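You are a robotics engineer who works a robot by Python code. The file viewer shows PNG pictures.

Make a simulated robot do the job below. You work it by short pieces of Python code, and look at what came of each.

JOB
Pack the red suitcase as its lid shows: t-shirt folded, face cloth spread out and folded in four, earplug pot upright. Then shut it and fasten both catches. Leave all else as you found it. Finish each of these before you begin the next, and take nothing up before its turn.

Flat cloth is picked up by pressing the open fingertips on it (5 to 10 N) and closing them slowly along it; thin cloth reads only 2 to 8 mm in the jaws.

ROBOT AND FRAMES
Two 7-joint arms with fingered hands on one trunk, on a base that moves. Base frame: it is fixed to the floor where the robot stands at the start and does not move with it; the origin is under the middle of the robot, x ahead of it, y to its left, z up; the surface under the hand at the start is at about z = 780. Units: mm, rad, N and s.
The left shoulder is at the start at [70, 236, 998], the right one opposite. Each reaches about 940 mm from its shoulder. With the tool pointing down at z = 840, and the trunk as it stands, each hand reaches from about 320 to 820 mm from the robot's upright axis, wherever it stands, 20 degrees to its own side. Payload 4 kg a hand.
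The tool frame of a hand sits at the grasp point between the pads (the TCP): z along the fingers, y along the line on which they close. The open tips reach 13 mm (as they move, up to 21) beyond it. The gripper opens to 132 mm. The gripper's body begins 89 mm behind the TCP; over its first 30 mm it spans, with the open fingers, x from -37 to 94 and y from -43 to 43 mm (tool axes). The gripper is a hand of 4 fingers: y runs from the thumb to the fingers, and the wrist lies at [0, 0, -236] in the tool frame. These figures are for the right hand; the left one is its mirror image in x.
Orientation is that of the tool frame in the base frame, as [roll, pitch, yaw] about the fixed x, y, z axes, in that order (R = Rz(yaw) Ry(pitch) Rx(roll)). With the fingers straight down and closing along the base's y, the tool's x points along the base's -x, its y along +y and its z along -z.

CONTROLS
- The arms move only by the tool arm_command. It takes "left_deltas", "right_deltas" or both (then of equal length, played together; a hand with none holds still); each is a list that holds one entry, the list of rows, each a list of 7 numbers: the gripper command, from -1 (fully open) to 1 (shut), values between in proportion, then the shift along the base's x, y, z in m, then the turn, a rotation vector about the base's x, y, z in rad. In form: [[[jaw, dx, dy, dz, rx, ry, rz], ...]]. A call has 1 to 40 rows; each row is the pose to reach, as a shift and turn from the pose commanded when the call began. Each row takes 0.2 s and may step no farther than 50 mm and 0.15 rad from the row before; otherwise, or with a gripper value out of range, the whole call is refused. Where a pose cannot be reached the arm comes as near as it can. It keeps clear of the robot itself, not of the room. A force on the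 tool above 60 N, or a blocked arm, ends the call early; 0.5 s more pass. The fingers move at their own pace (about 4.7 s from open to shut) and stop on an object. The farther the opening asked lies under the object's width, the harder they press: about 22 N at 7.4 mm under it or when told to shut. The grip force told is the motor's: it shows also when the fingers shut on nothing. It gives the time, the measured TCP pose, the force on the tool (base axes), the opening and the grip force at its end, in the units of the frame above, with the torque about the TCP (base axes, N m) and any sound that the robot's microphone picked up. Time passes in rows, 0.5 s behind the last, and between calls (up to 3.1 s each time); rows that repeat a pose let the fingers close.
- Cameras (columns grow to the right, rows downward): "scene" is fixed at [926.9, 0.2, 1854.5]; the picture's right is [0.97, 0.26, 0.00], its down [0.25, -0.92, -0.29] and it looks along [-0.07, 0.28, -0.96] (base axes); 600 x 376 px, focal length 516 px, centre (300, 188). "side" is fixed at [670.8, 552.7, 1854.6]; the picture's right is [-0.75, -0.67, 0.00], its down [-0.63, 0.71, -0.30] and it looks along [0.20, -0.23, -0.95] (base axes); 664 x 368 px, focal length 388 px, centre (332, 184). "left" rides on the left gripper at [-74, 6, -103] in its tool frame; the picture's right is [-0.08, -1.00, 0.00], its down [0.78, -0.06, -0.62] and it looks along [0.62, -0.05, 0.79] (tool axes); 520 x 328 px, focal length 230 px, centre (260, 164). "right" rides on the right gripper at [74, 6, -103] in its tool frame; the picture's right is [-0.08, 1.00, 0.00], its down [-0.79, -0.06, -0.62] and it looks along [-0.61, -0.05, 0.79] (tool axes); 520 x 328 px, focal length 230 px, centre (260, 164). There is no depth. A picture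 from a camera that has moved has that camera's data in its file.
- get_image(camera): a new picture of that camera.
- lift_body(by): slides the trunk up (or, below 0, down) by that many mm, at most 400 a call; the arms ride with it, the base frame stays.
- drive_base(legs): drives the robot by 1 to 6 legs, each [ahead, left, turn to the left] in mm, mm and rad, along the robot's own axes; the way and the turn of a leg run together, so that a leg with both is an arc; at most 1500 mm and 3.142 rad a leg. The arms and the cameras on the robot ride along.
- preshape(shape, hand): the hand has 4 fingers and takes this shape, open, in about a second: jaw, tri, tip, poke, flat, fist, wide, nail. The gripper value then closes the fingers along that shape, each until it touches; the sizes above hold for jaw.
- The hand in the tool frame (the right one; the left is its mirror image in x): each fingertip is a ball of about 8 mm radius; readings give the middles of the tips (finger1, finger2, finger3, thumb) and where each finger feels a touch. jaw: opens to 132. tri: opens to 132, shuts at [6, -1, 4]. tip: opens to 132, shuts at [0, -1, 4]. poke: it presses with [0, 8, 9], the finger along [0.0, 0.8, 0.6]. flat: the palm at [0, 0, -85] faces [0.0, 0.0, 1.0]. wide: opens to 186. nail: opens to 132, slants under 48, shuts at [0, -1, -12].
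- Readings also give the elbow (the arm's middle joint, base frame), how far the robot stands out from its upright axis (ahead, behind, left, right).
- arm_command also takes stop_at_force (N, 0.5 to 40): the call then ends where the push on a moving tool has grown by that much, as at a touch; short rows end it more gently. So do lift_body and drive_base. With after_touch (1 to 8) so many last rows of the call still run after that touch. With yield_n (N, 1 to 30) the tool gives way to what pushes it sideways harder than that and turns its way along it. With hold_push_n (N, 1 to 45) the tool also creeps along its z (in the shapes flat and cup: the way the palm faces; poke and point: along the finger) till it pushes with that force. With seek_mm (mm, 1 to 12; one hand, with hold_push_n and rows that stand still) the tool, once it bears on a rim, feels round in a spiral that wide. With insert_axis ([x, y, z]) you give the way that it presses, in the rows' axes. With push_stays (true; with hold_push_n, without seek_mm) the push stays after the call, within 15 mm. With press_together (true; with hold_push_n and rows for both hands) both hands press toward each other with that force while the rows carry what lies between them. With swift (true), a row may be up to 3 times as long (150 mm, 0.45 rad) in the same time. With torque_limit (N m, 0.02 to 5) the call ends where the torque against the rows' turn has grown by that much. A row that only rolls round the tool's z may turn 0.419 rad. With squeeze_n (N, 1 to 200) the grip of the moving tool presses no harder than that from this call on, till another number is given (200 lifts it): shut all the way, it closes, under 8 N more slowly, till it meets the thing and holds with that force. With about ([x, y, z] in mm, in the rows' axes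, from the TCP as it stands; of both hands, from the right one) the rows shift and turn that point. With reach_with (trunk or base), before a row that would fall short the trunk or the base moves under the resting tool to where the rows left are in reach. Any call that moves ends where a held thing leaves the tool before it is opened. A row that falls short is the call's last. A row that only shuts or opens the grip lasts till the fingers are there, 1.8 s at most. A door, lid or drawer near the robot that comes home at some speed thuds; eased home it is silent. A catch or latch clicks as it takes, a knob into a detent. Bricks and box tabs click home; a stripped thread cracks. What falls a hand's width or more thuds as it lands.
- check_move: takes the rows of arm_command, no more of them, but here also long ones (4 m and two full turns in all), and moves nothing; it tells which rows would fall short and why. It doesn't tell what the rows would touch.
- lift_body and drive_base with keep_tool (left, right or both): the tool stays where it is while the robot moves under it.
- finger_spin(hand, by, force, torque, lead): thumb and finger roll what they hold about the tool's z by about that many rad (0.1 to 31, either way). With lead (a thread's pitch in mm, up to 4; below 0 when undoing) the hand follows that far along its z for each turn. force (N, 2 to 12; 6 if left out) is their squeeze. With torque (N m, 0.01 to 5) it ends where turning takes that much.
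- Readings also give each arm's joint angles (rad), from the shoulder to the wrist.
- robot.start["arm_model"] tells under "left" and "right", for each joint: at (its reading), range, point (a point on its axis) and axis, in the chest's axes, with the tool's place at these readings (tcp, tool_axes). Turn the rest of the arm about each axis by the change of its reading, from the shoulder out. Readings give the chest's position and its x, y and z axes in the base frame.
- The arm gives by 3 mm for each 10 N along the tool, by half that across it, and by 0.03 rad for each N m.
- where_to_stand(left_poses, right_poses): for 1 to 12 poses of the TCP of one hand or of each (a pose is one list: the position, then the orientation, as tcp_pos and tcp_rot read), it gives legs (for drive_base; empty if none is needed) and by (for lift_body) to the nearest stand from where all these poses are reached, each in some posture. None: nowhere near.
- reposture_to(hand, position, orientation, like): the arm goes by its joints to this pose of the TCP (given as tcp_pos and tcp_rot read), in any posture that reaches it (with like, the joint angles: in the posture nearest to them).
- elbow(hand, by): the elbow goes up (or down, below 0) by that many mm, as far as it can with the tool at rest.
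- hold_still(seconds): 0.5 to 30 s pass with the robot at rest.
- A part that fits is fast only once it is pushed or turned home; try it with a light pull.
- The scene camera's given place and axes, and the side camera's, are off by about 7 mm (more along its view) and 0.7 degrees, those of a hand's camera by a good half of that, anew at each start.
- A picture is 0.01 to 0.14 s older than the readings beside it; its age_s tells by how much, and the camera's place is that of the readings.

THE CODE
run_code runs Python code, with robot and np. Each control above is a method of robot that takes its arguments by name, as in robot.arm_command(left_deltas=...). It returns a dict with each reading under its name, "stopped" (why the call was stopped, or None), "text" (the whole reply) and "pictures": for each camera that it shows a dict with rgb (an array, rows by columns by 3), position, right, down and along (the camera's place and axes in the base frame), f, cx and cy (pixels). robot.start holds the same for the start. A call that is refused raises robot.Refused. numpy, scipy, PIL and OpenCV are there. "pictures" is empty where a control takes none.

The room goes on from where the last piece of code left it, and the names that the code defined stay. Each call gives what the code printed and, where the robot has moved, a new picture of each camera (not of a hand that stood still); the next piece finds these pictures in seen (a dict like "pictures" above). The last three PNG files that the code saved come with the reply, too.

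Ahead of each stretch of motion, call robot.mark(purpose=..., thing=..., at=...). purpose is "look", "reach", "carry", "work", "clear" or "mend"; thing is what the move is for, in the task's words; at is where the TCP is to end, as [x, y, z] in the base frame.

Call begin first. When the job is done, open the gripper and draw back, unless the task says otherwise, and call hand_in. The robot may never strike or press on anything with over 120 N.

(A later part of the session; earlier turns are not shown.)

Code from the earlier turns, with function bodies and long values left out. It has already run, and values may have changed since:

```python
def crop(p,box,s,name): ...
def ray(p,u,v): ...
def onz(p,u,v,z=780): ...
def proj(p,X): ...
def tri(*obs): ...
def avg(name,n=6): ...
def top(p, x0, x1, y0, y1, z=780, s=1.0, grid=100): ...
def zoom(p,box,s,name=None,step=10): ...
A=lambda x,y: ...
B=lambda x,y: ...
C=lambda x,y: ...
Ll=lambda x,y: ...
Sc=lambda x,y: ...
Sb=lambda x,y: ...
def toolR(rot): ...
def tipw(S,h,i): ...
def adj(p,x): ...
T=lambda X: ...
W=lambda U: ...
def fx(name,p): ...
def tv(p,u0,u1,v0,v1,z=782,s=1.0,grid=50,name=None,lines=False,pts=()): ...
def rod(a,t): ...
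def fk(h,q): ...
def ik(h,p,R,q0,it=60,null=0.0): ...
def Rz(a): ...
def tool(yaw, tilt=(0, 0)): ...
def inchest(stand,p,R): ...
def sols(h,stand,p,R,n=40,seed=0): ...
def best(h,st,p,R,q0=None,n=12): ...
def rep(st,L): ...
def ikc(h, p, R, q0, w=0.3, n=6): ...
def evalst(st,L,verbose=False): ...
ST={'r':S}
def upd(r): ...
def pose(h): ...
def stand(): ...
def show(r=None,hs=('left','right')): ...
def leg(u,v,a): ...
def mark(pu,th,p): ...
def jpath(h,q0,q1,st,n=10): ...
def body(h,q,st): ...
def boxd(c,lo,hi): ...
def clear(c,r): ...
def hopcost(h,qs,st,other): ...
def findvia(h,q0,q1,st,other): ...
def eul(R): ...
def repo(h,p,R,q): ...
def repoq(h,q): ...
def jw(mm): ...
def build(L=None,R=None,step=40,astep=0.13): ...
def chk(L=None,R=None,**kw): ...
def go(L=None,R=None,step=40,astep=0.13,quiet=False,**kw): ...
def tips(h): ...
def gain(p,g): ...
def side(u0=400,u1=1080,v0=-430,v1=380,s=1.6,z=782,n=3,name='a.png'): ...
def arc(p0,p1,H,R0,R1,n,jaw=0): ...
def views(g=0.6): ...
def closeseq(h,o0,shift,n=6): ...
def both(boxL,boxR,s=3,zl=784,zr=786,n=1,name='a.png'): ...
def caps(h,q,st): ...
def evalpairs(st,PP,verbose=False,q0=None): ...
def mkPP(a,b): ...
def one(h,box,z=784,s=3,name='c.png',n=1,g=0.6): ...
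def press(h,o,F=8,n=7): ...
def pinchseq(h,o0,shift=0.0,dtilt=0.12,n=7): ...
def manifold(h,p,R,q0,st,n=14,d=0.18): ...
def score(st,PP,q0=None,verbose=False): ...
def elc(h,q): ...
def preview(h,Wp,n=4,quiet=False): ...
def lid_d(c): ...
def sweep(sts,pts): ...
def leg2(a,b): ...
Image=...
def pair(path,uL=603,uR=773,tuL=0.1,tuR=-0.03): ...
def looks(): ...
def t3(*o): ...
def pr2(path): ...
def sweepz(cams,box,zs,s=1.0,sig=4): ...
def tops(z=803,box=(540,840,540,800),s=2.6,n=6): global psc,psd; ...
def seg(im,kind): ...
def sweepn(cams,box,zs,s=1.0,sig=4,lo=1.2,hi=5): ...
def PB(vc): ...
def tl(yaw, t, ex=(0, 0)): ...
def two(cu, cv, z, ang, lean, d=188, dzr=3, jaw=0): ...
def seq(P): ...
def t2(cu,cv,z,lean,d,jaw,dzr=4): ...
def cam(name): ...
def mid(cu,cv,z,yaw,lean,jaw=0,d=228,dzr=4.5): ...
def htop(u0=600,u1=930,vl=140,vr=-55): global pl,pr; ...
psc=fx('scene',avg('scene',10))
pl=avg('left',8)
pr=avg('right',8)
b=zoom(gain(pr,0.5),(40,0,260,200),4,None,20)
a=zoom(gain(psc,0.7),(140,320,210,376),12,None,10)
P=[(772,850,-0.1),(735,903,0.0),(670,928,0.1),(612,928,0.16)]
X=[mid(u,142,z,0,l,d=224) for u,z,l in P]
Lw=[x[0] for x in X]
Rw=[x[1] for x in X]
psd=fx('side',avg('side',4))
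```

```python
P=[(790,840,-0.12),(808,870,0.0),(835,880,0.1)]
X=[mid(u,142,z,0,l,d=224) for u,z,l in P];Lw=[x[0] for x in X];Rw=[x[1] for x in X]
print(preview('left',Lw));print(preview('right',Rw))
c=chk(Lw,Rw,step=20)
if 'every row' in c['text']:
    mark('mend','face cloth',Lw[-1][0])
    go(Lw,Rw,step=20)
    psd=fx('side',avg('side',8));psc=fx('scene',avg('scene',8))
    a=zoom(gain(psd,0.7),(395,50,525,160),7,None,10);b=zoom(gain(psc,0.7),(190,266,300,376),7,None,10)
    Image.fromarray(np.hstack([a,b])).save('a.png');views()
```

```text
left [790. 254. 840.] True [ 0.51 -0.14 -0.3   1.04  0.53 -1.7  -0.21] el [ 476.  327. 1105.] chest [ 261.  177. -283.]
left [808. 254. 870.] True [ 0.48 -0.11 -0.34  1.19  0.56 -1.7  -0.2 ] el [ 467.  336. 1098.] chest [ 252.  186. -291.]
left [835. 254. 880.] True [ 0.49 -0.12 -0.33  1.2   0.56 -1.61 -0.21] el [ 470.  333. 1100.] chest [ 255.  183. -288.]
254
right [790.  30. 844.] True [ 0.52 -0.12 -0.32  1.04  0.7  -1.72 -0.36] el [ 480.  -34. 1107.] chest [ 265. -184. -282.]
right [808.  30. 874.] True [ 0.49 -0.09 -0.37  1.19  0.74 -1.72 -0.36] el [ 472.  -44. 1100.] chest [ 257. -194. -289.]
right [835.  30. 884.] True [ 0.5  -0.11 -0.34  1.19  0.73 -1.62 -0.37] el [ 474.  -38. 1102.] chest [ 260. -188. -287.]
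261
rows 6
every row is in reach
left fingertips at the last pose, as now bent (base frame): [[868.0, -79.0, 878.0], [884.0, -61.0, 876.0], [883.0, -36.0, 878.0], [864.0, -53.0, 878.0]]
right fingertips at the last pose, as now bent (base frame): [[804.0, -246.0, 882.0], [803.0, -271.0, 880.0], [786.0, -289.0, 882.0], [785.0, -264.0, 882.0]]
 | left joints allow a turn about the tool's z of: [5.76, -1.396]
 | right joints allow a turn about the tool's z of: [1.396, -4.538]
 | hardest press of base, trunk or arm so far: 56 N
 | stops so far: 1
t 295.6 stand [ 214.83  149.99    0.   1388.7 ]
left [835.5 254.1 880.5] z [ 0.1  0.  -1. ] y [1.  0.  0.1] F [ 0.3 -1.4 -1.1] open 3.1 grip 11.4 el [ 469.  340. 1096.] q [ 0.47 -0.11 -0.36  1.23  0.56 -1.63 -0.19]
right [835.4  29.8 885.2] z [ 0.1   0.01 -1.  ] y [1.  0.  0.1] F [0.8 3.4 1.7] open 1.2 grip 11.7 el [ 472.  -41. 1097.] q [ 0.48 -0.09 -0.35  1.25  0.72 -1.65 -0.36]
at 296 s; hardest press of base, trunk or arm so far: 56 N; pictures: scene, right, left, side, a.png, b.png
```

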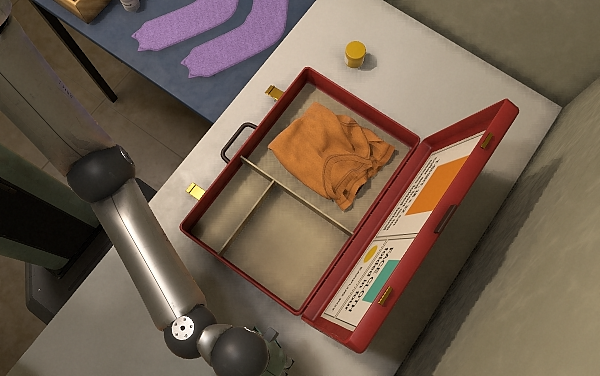

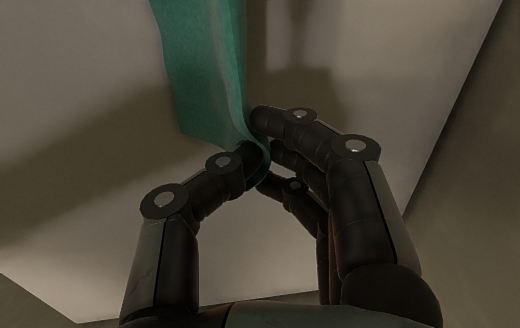

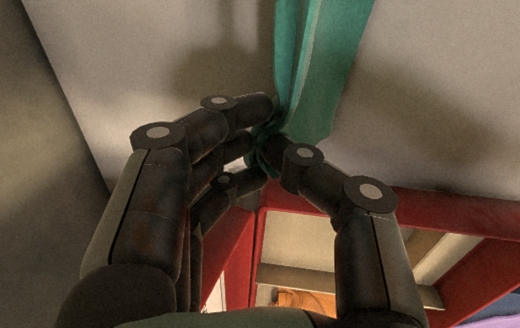

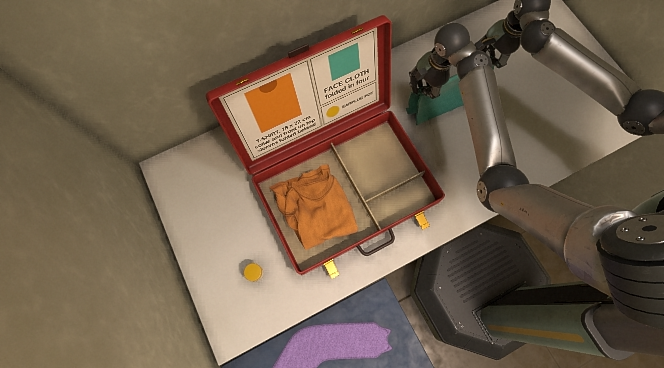

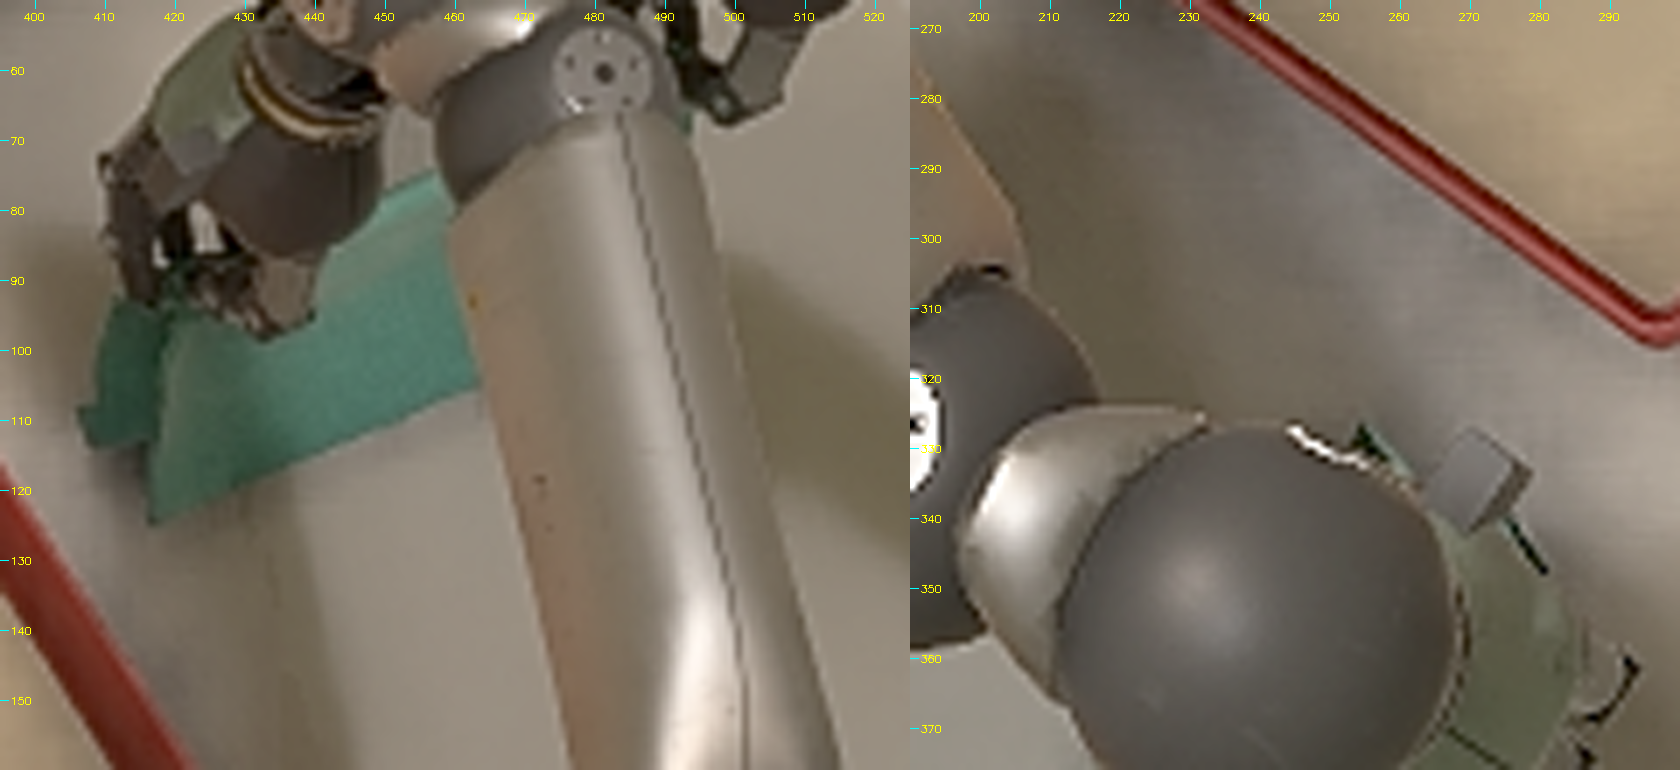

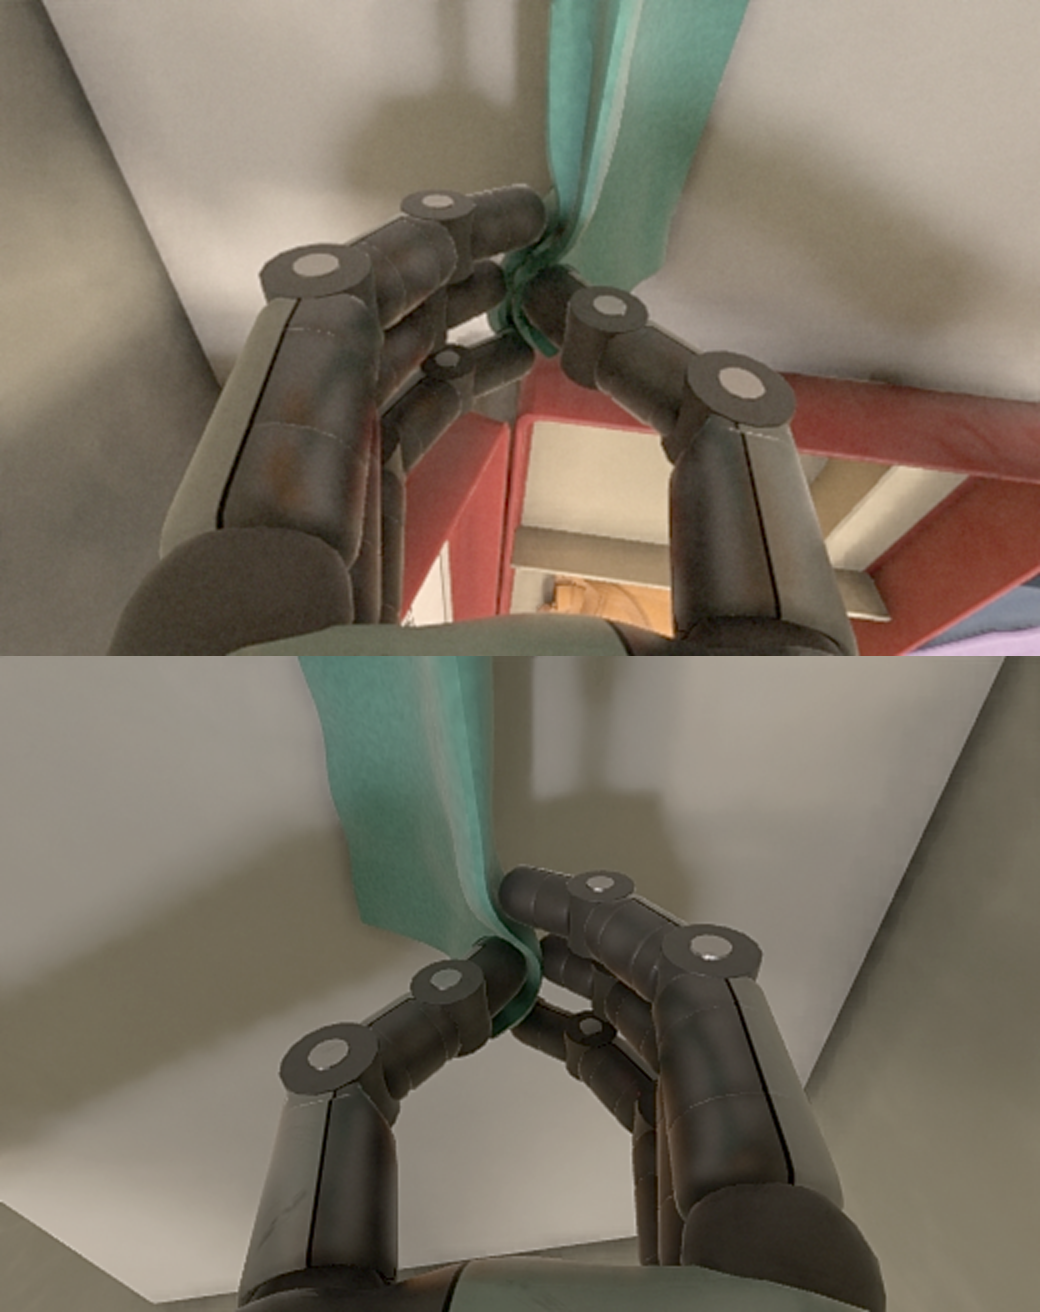

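```python
P=[(815,918,0.14),(740,932,0.16),(660,932,0.16),(612,928,0.18)]
X=[mid(u,142,z,0,l,d=224) for u,z,l in P];Lw=[x[0] for x in X];Rw=[x[1] for x in X]
print(preview('left',Lw));print(preview('right',Rw))
c=chk(Lw,Rw,step=30)
if 'every row' in c['text']:
    mark('mend','face cloth',[385,254,928])
    go(Lw,Rw,step=30)
    r=upd(robot.drive_base(legs=[leg(-12,150,0)]));show(r)
    psd=fx('side',avg('side',6));psc=fx('scene',avg('scene',6))
    views()
```

```text
left [815. 254. 918.] True [ 0.43 -0.04 -0.43  1.42  0.6  -1.73 -0.17] el [ 455.  357. 1088.] chest [ 240.  207. -301.]
left [740. 254. 932.] True [ 0.29  0.11 -0.59  1.74  0.66 -1.85 -0.06] el [ 407.  406. 1065.] chest [ 192.  256. -324.]
left [660. 254. 932.] True [ 0.17  0.27 -0.73  2.    0.69 -1.9   0.08] el [ 363.  455. 1058.] chest [ 148.  305. -331.]
left [612. 254. 928.] True [ 0.1   0.37 -0.83  2.14  0.69 -1.87  0.21] el [ 336.  489. 1062.] chest [ 122.  339. -327.]
254
right [815.  30. 922.] True [ 0.46 -0.01 -0.47  1.41  0.78 -1.76 -0.32] el [ 461.  -69. 1090.] chest [ 246. -219. -299.]
right [740.  30. 936.] True [ 0.33  0.17 -0.65  1.75  0.85 -1.89 -0.19] el [ 419. -126. 1070.] chest [ 204. -276. -318.]
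right [660.  30. 936.] True [ 0.22  0.33 -0.8   2.01  0.87 -1.94 -0.02] el [ 378. -179. 1067.] chest [ 164. -329. -322.]
right [612.  30. 932.] True [ 0.16  0.44 -0.91  2.15  0.87 -1.9   0.11] el [ 354. -212. 1071.] chest [ 139. -362. -318.]
262
rows 10
every row is in reach
left fingertips at the last pose, as now bent (base frame): [[659.0, -1.0, 926.0], [676.0, 17.0, 925.0], [674.0, 43.0, 926.0], [656.0, 25.0, 925.0]]
right fingertips at the last pose, as now bent (base frame): [[595.0, -167.0, 930.0], [595.0, -192.0, 928.0], [577.0, -210.0, 929.0], [577.0, -185.0, 929.0]]
 | left joints allow a turn about the tool's z of: [3.665, -2.967]
 | right joints allow a turn about the tool's z of: [2.967, -3.491]
 | hardest press of base, trunk or arm so far: 56 N
 | stops so far: 1
t 299.1 stand [ 214.83  149.99    0.   1389.3 ]
left [611.  253.9 928.7] z [ 0.18 -0.   -0.98] y [ 0.98 -0.    0.18] F [ 0.2 -2.3 -1. ] open 3.1 grip 12.5 el [ 346.  499. 1065.] q [ 0.13  0.39 -0.89  2.15  0.73 -1.88  0.22]
right [611.2  29.6 932. ] z [ 0.18 -0.   -0.98] y [0.98 0.   0.18] F [0.7 3.9 1.7] open 1.2 grip 11.5 el [ 363. -219. 1078.] q [ 0.18  0.48 -0.96  2.17  0.93 -1.9   0.11]
 | hardest press of base, trunk or arm so far: 56 N
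 | stops so far: 1
t 301.4 stand [  -8.13  154.44    0.   1389.2 ]
left [382.1 252.4 929.4] z [ 0.18 -0.   -0.98] y [ 0.98 -0.    0.18] F [ 0.7 -2.4 -0.7] open 3.1 grip 11.9 el [ 120.  499. 1065.] q [ 0.13  0.4  -0.89  2.15  0.73 -1.88  0.22]
right [381.5  28.4 932.8] z [ 0.18 -0.01 -0.98] y [0.98 0.   0.18] F [0.8 3.8 1.5] open 1.2 grip 12.2 el [ 134. -220. 1078.] q [ 0.18  0.48 -0.96  2.17  0.93 -1.9   0.11]
at 303 s; hardest press of base, trunk or arm so far: 56 N; pictures: scene, right, left, side, b.png
```

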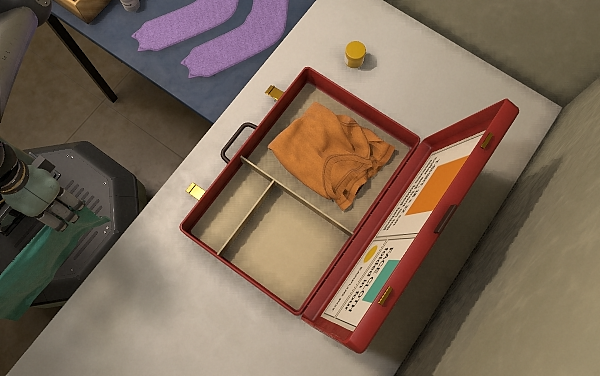

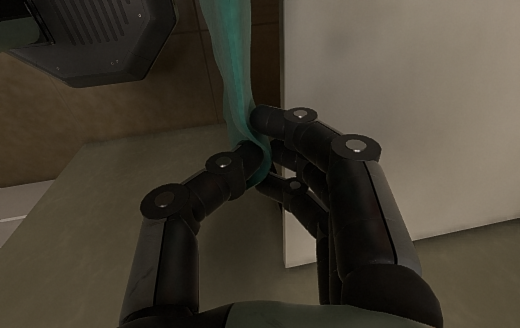

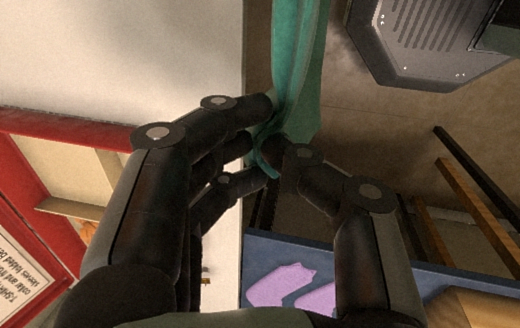

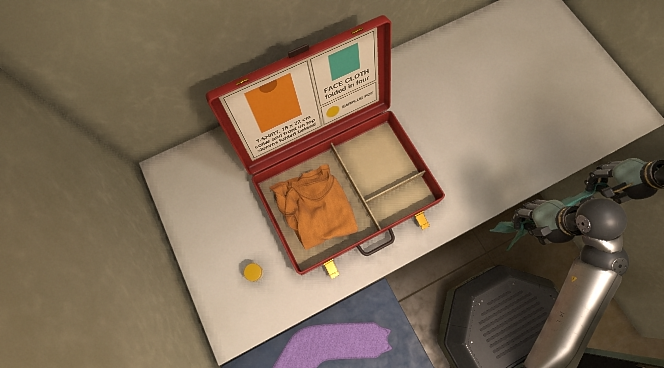

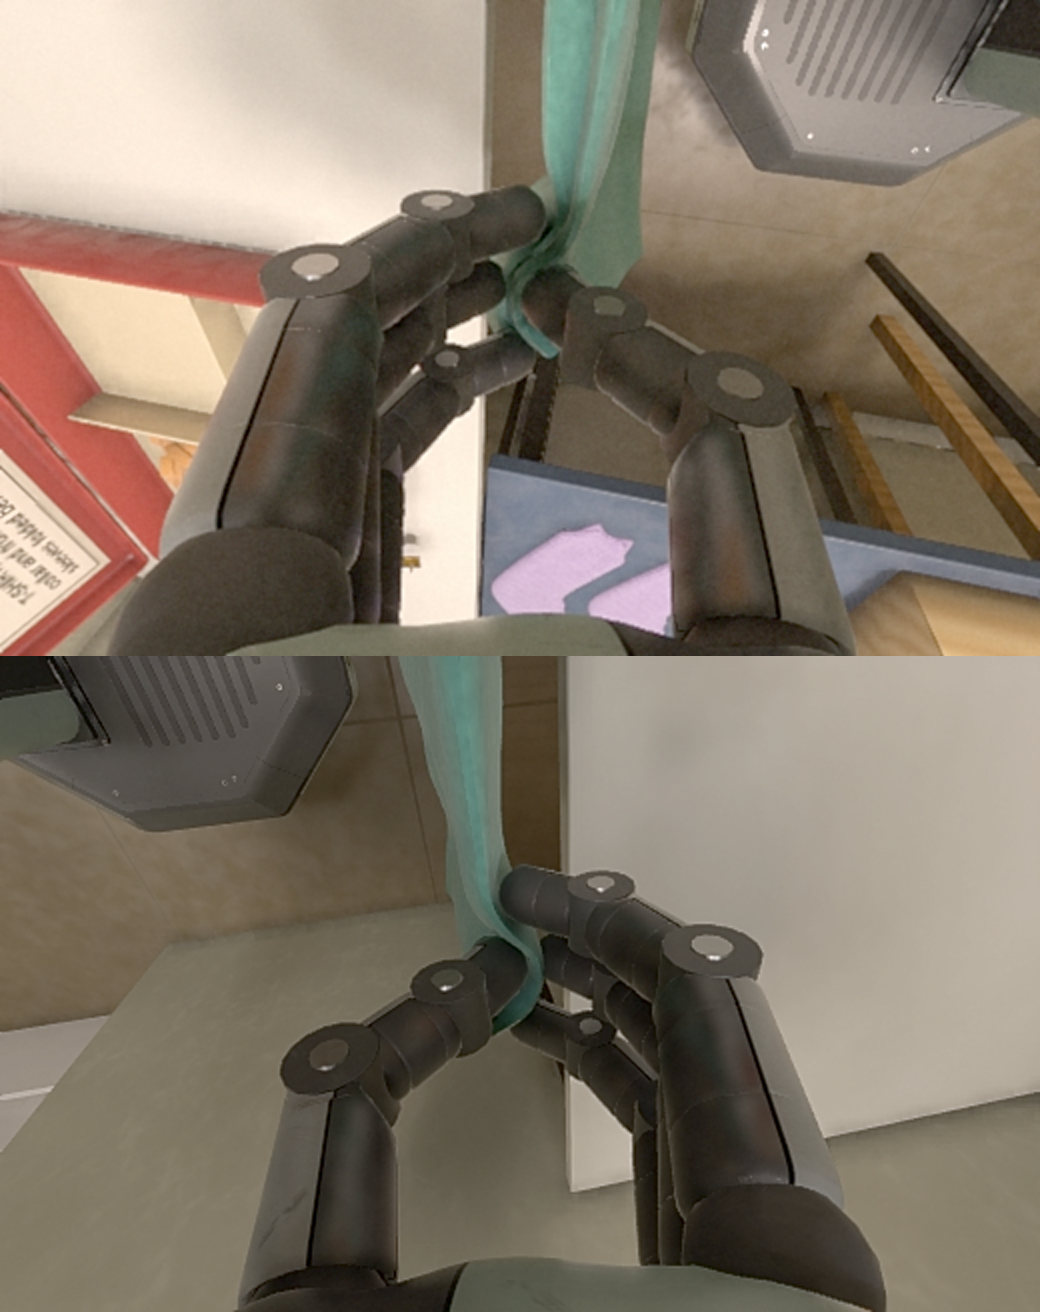

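```python
a=zoom(gain(psd,0.7),(480,185,560,265),10,None,10);b=zoom(gain(psc,0.7),(0,190,130,330),6,None,10)
Image.fromarray(a).save('a.png');Image.fromarray(b).save('c.png')
P=[(384,885,0.14),(392,848,0.1),(440,836,0.05),(510,826,-0.03),(570,814,-0.1),(604,805,-0.14)]
X=[mid(u,141,z,0,l,d=224) for u,z,l in P];Lw=[x[0] for x in X];Rw=[x[1] for x in X]
print(preview('left',Lw));print(preview('right',Rw))
c=chk(Lw,Rw,step=20)
```

```text
left [384. 253. 885.] True [ 0.05  0.31 -0.82  2.02  0.77 -1.78  0.1 ] el [  98.  475. 1054.] chest [ 107.  320. -335.]
left [392. 253. 848.] True [ 0.01  0.21 -0.73  1.88  0.77 -1.71 -0.02] el [  86.  442. 1047.] chest [  94.  287. -343.]
left [440. 253. 836.] True [ 0.09  0.08 -0.59  1.69  0.73 -1.71 -0.13] el [ 118.  400. 1047.] chest [ 126.  245. -343.]
left [510. 253. 826.] True [ 0.29 -0.07 -0.43  1.35  0.65 -1.69 -0.22] el [ 184.  353. 1067.] chest [ 193.  198. -322.]
left [570. 253. 814.] True [ 0.52 -0.18 -0.25  0.94  0.54 -1.59 -0.23] el [ 254.  320. 1110.] chest [ 262.  165. -280.]
left [604. 253. 805.] True [ 0.73 -0.22 -0.11  0.56  0.42 -1.44 -0.17] el [ 308.  309. 1160.] chest [ 316.  154. -230.]
218
right [384.  29. 890.] True [ 0.09  0.39 -0.87  2.04  0.99 -1.82 -0.06] el [ 112. -191. 1062.] chest [ 119. -346. -327.]
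right [392.  29. 852.] True [ 0.04  0.27 -0.77  1.9   1.01 -1.75 -0.21] el [  97. -155. 1050.] chest [ 105. -309. -339.]
right [440.  29. 840.] True [ 0.12  0.14 -0.63  1.7   0.97 -1.76 -0.33] el [ 128. -111. 1049.] chest [ 136. -265. -341.]
right [510.  29. 830.] True [ 0.3  -0.03 -0.45  1.35  0.87 -1.73 -0.43] el [ 191.  -58. 1067.] chest [ 199. -213. -322.]
right [570.  29. 818.] True [ 0.53 -0.16 -0.25  0.95  0.74 -1.6  -0.44] el [ 258.  -19. 1110.] chest [ 266. -174. -279.]
right [604.  29. 810.] True [ 0.72 -0.21 -0.1   0.59  0.58 -1.46 -0.36] el [ 308.   -8. 1157.] chest [ 316. -162. -233.]
234
rows 18
every row is in reach
left fingertips at the last pose, as now bent (base frame): [[652.0, 0.0, 800.0], [668.0, 19.0, 796.0], [667.0, 44.0, 800.0], [649.0, 26.0, 803.0]]
right fingertips at the last pose, as now bent (base frame): [[588.0, -165.0, 805.0], [587.0, -190.0, 801.0], [570.0, -208.0, 805.0], [570.0, -183.0, 808.0]]
at 303 s; hardest press of base, trunk or arm so far: 56 N; pictures: scene, side, a.png, c.png
```

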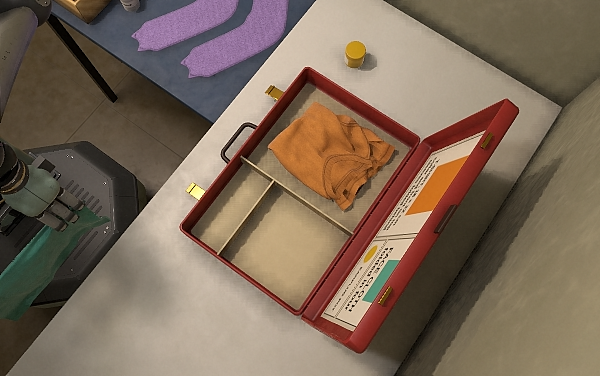

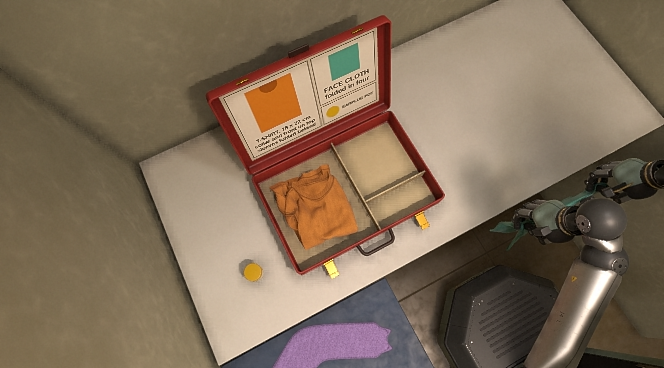

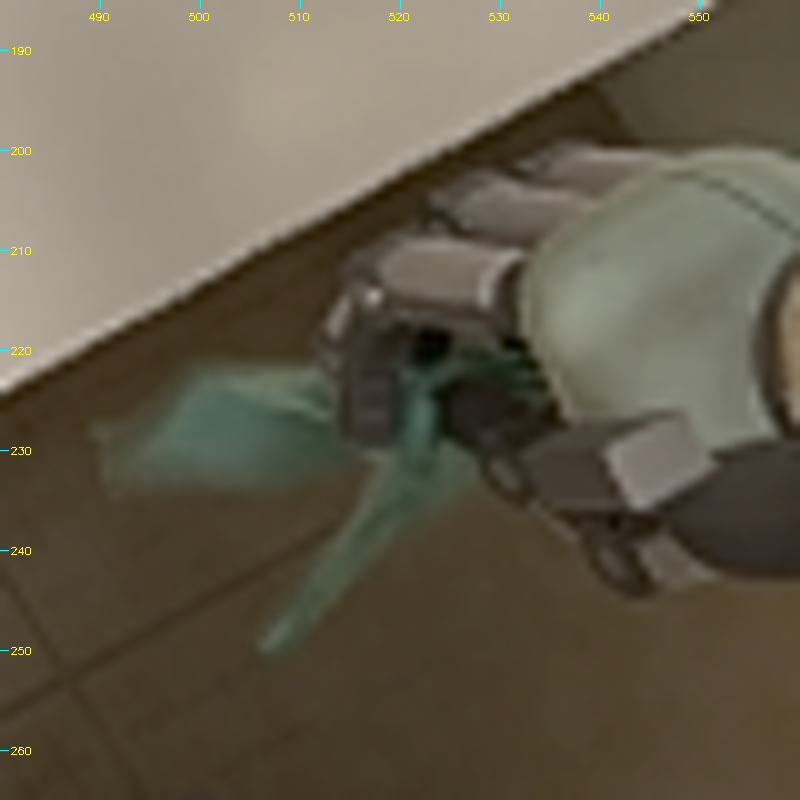

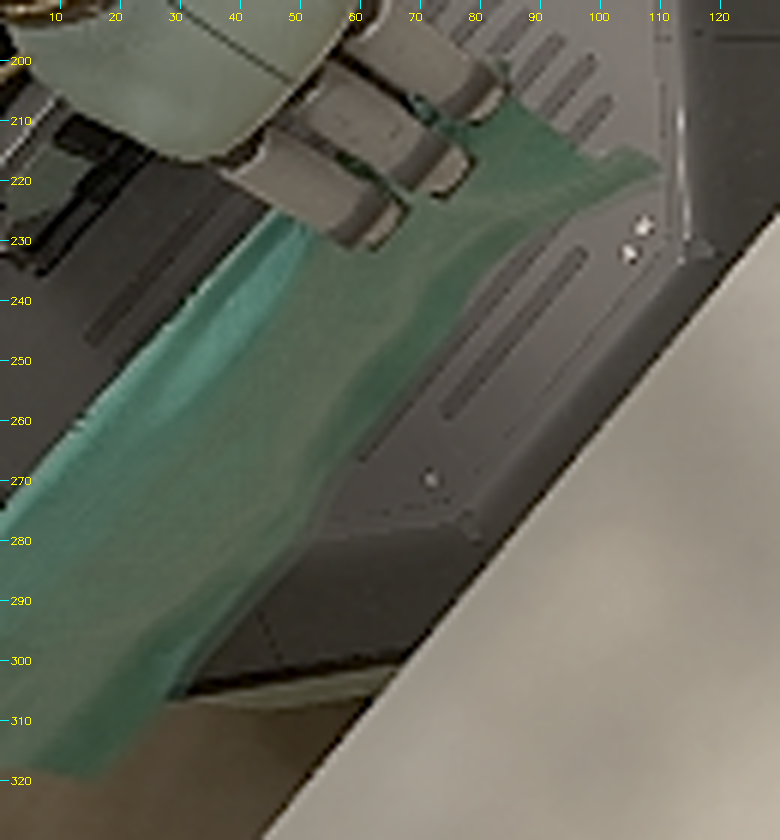

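```python
psd=fx('side',avg('side',8));psc=fx('scene',avg('scene',8))
a=zoom(gain(psd,0.6),(480,185,560,265),10,None,10);b=zoom(gain(psc,0.6),(0,190,130,330),6,None,10)
Image.fromarray(a).save('a.png');Image.fromarray(b).save('c.png')
```

```text
at 303 s; hardest press of base, trunk or arm so far: 56 N; pictures: a.png, c.png
```

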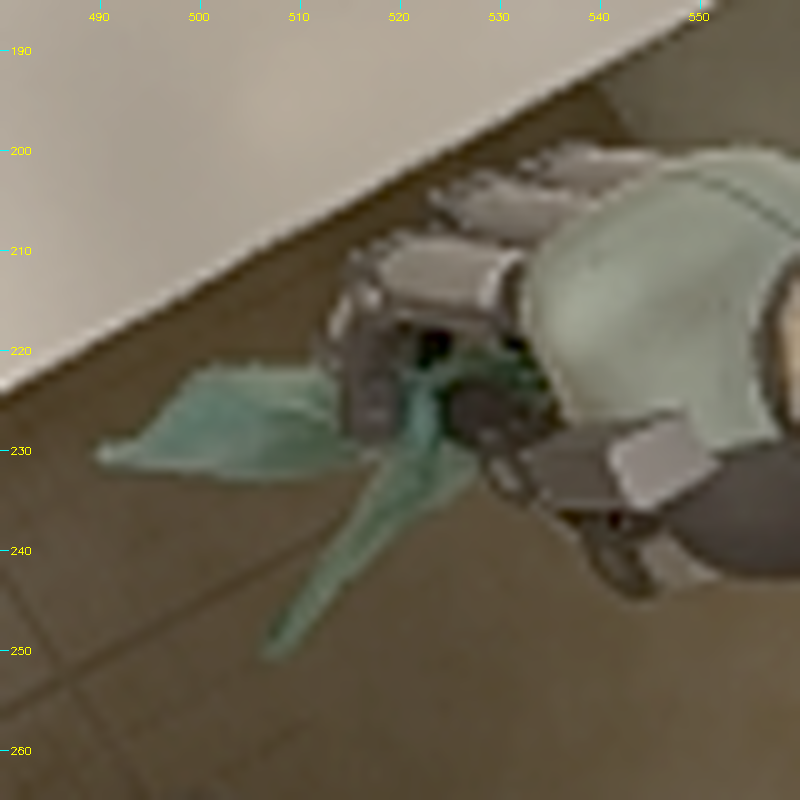

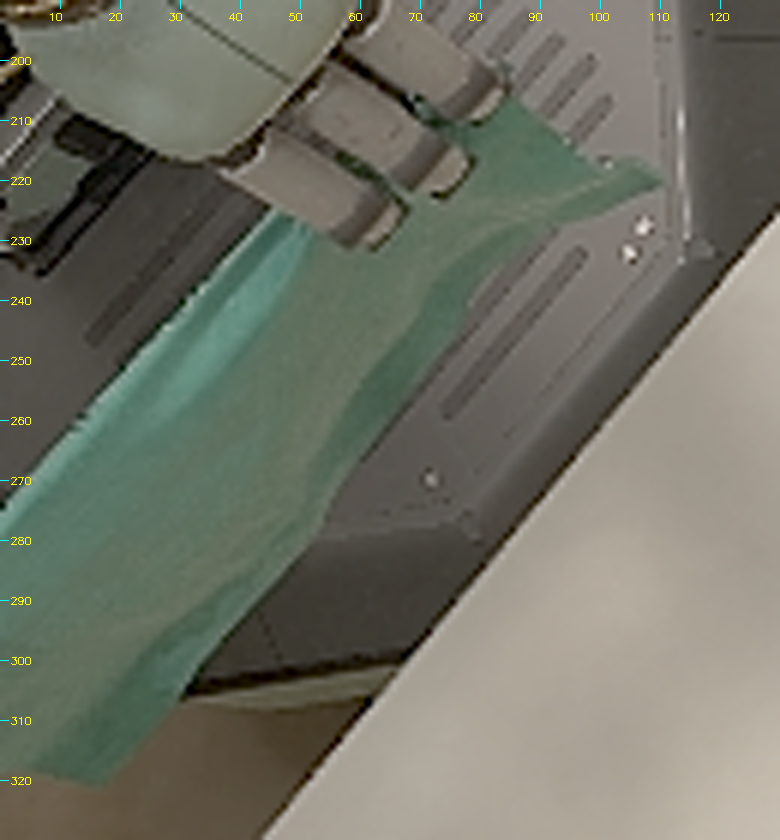

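```python
P=[(380,885,0.13),(384,850,0.1),(410,838,0.07),(450,832,0.04),(510,824,-0.03),(570,813,-0.09),(598,805,-0.12)]
X=[mid(u,141,z,0,l,d=224) for u,z,l in P];Lw=[x[0] for x in X];Rw=[x[1] for x in X]
c=chk(Lw,Rw,step=20)
if 'every row' in c['text']:
    mark('work','face cloth',Lw[-1][0])
    go(Lw,Rw,step=20)
    psd=fx('side',avg('side',8));psc=fx('scene',avg('scene',8))
    ims=[tv(gain(x,0.7),420,680,-40,340,z=783,s=2.4,grid=25) for x in (psc,psd)];Image.fromarray(np.hstack(ims)).save('a.png')
    htop(420,680,140,-55);views()
```

```text
rows 20
every row is in reach
left fingertips at the last pose, as now bent (base frame): [[646.0, 2.0, 800.0], [663.0, 21.0, 796.0], [662.0, 46.0, 800.0], [643.0, 28.0, 803.0]]
right fingertips at the last pose, as now bent (base frame): [[582.0, -163.0, 805.0], [581.0, -187.0, 801.0], [564.0, -206.0, 805.0], [564.0, -181.0, 808.0]]
 | left joints allow a turn about the tool's z of: [4.014, -3.665]
 | right joints allow a turn about the tool's z of: [3.84, -4.189]
 | hardest press of base, trunk or arm so far: 56 N
 | stops so far: 1
t 307.8 stand [  -8.09  154.34    0.   1389.3 ]
left [598.9 253.  804.1] z [-0.12  0.   -0.99] y [ 0.99  0.   -0.12] F [ 0.7 -0.4 -0.5] open 2.8 grip 12.2 el [ 288.  311. 1138.] q [ 0.65 -0.2  -0.17  0.71  0.44 -1.49 -0.17]
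right [598.9  29.7 808.5] z [-0.12  0.   -0.99] y [ 0.99 -0.   -0.12] F [0.5 2.9 2.2] open 1.2 grip 12.1 el [ 289.  -11. 1139.] q [ 0.66 -0.2  -0.14  0.72  0.59 -1.5  -0.34]
at 308 s; hardest press of base, trunk or arm so far: 56 N; pictures: scene, right, left, side, a.png, c.png, b.png
```

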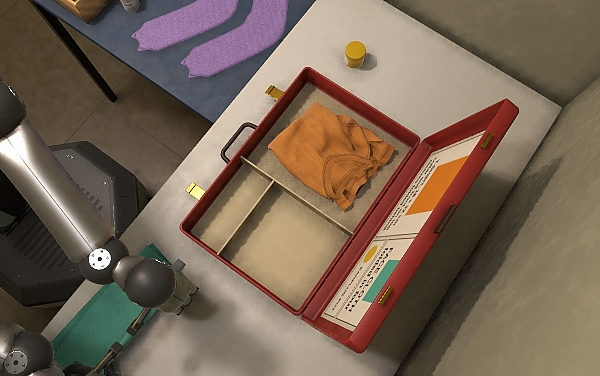

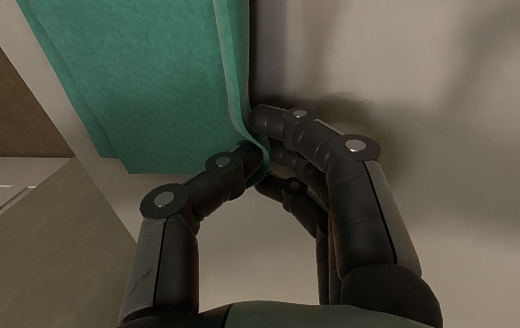

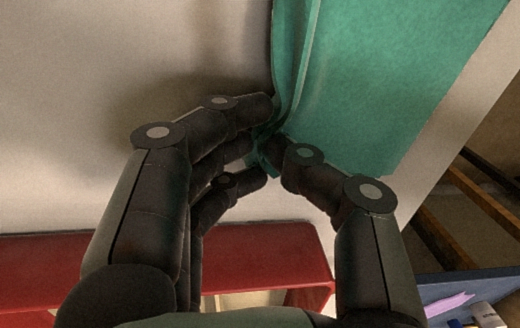

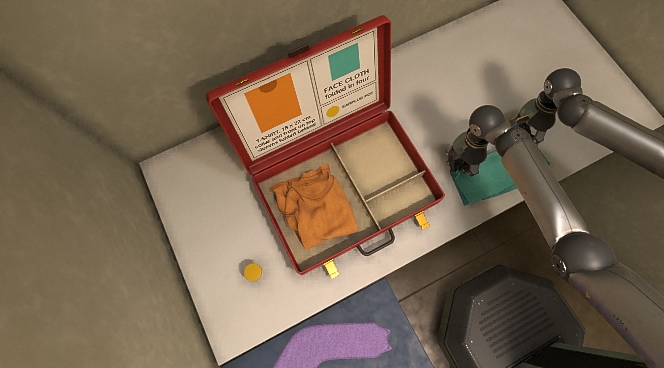

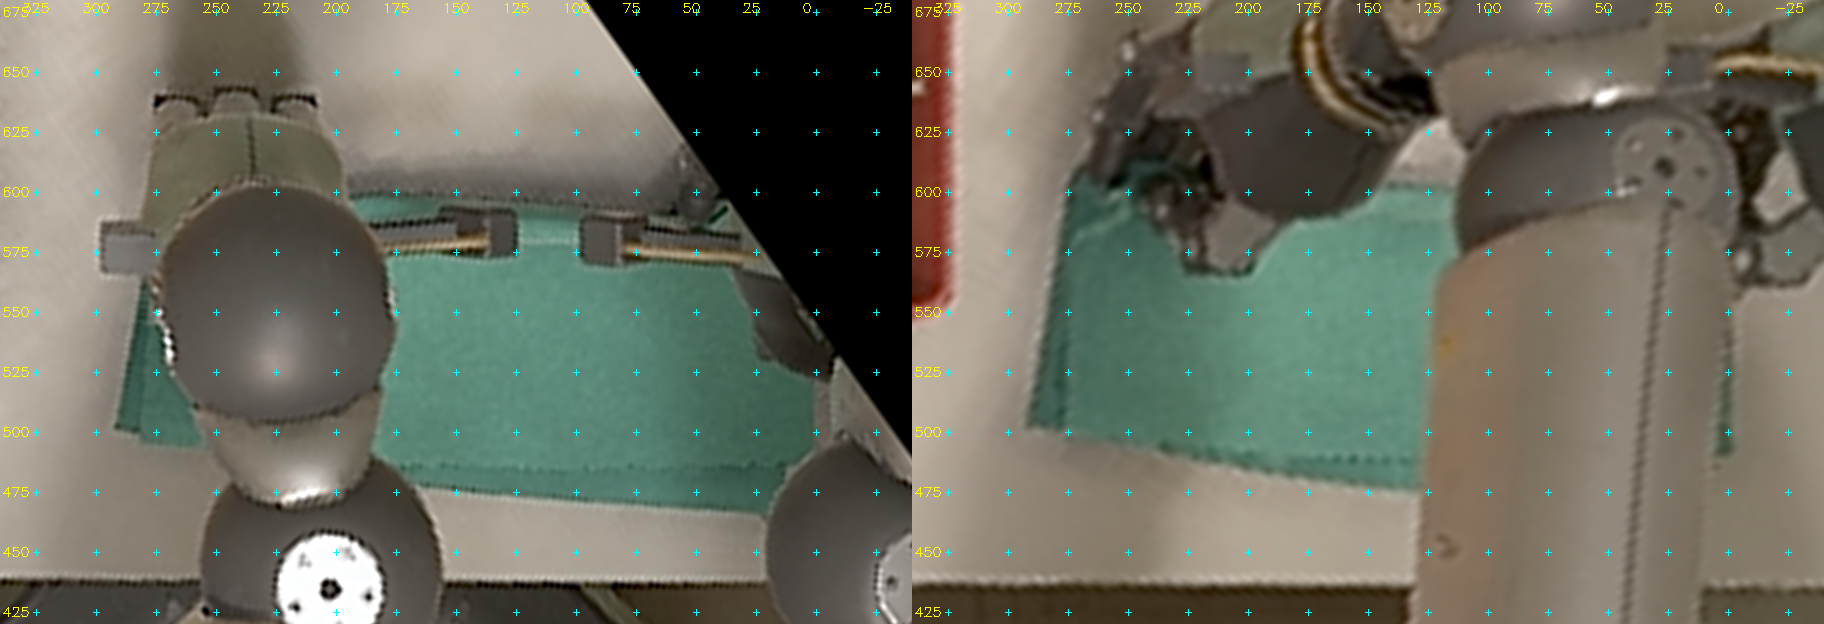

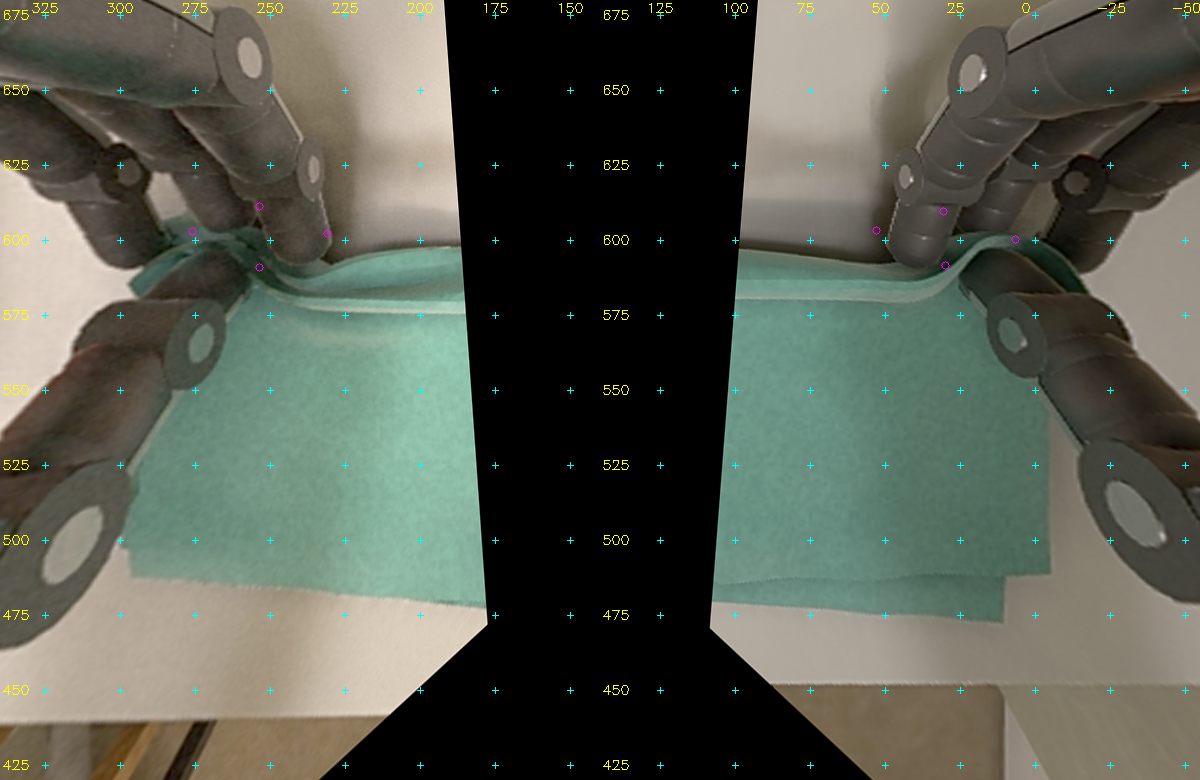

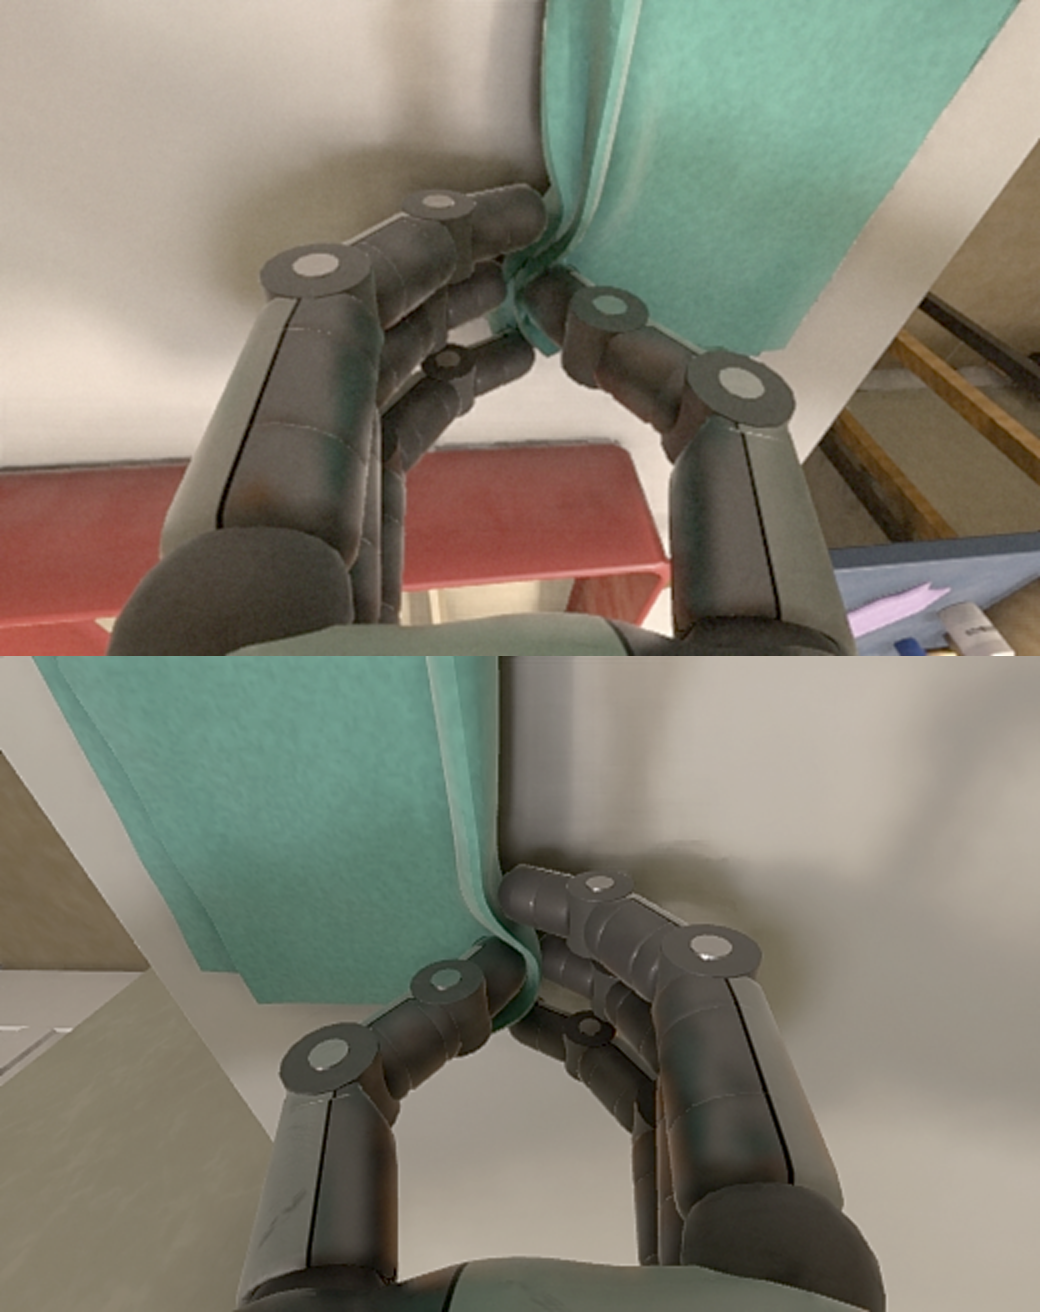

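```python
P=[(604,805,-0.09,12),(611,805,-0.06,26),(619,806,-0.02,42)]
X=[mid(u,141,z,0,l,jaw=j,d=224) for u,z,l,j in P];Lw=[x[0]+(2,) for x in X];Rw=[x[1]+(2,) for x in X]
Lw.append((None,None,42,1));Rw.append((None,None,42,1))
c=chk(Lw,Rw,step=20)
if 'every row' in c['text']:
    mark('clear','face cloth',Lw[-2][0])
    go(Lw,Rw,step=20)
    htop(440,700,140,-55);views()
```

```text
rows 7
every row is in reach
left fingertips at the last pose, as now bent (base frame): [[665.0, -5.0, 803.0], [681.0, 14.0, 800.0], [681.0, 39.0, 803.0], [661.0, 21.0, 804.0]]
right fingertips at the last pose, as now bent (base frame): [[601.0, -171.0, 808.0], [601.0, -195.0, 804.0], [583.0, -213.0, 808.0], [583.0, -189.0, 809.0]]
 | left joints allow a turn about the tool's z of: [4.363, -0.524]
 | right joints allow a turn about the tool's z of: [0.698, -4.363]
 | hardest press of base, trunk or arm so far: 56 N
 | stops so far: 1
t 309.6 stand [  -8.    154.38    0.   1388.8 ]
left [619.5 253.  805.8] z [-0.02 -0.01 -1.  ] y [ 1.    0.   -0.02] F [ 0.4 -0.2 -0.9] open 41.2 grip 0.0 el [ 282.  312. 1133.] q [ 0.63 -0.2  -0.15  0.76  0.43 -1.42 -0.18]
right [620.   28.8 810.9] z [-0.02 -0.   -1.  ] y [ 1.    0.01 -0.02] F [0.8 2.4 2.1] open 40.9 grip 0.1 el [ 285.   -8. 1136.] q [ 0.64 -0.21 -0.12  0.76  0.62 -1.41 -0.4 ]
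at 310 s; hardest press of base, trunk or arm so far: 56 N; pictures: scene, right, left, side, c.png, b.png
```

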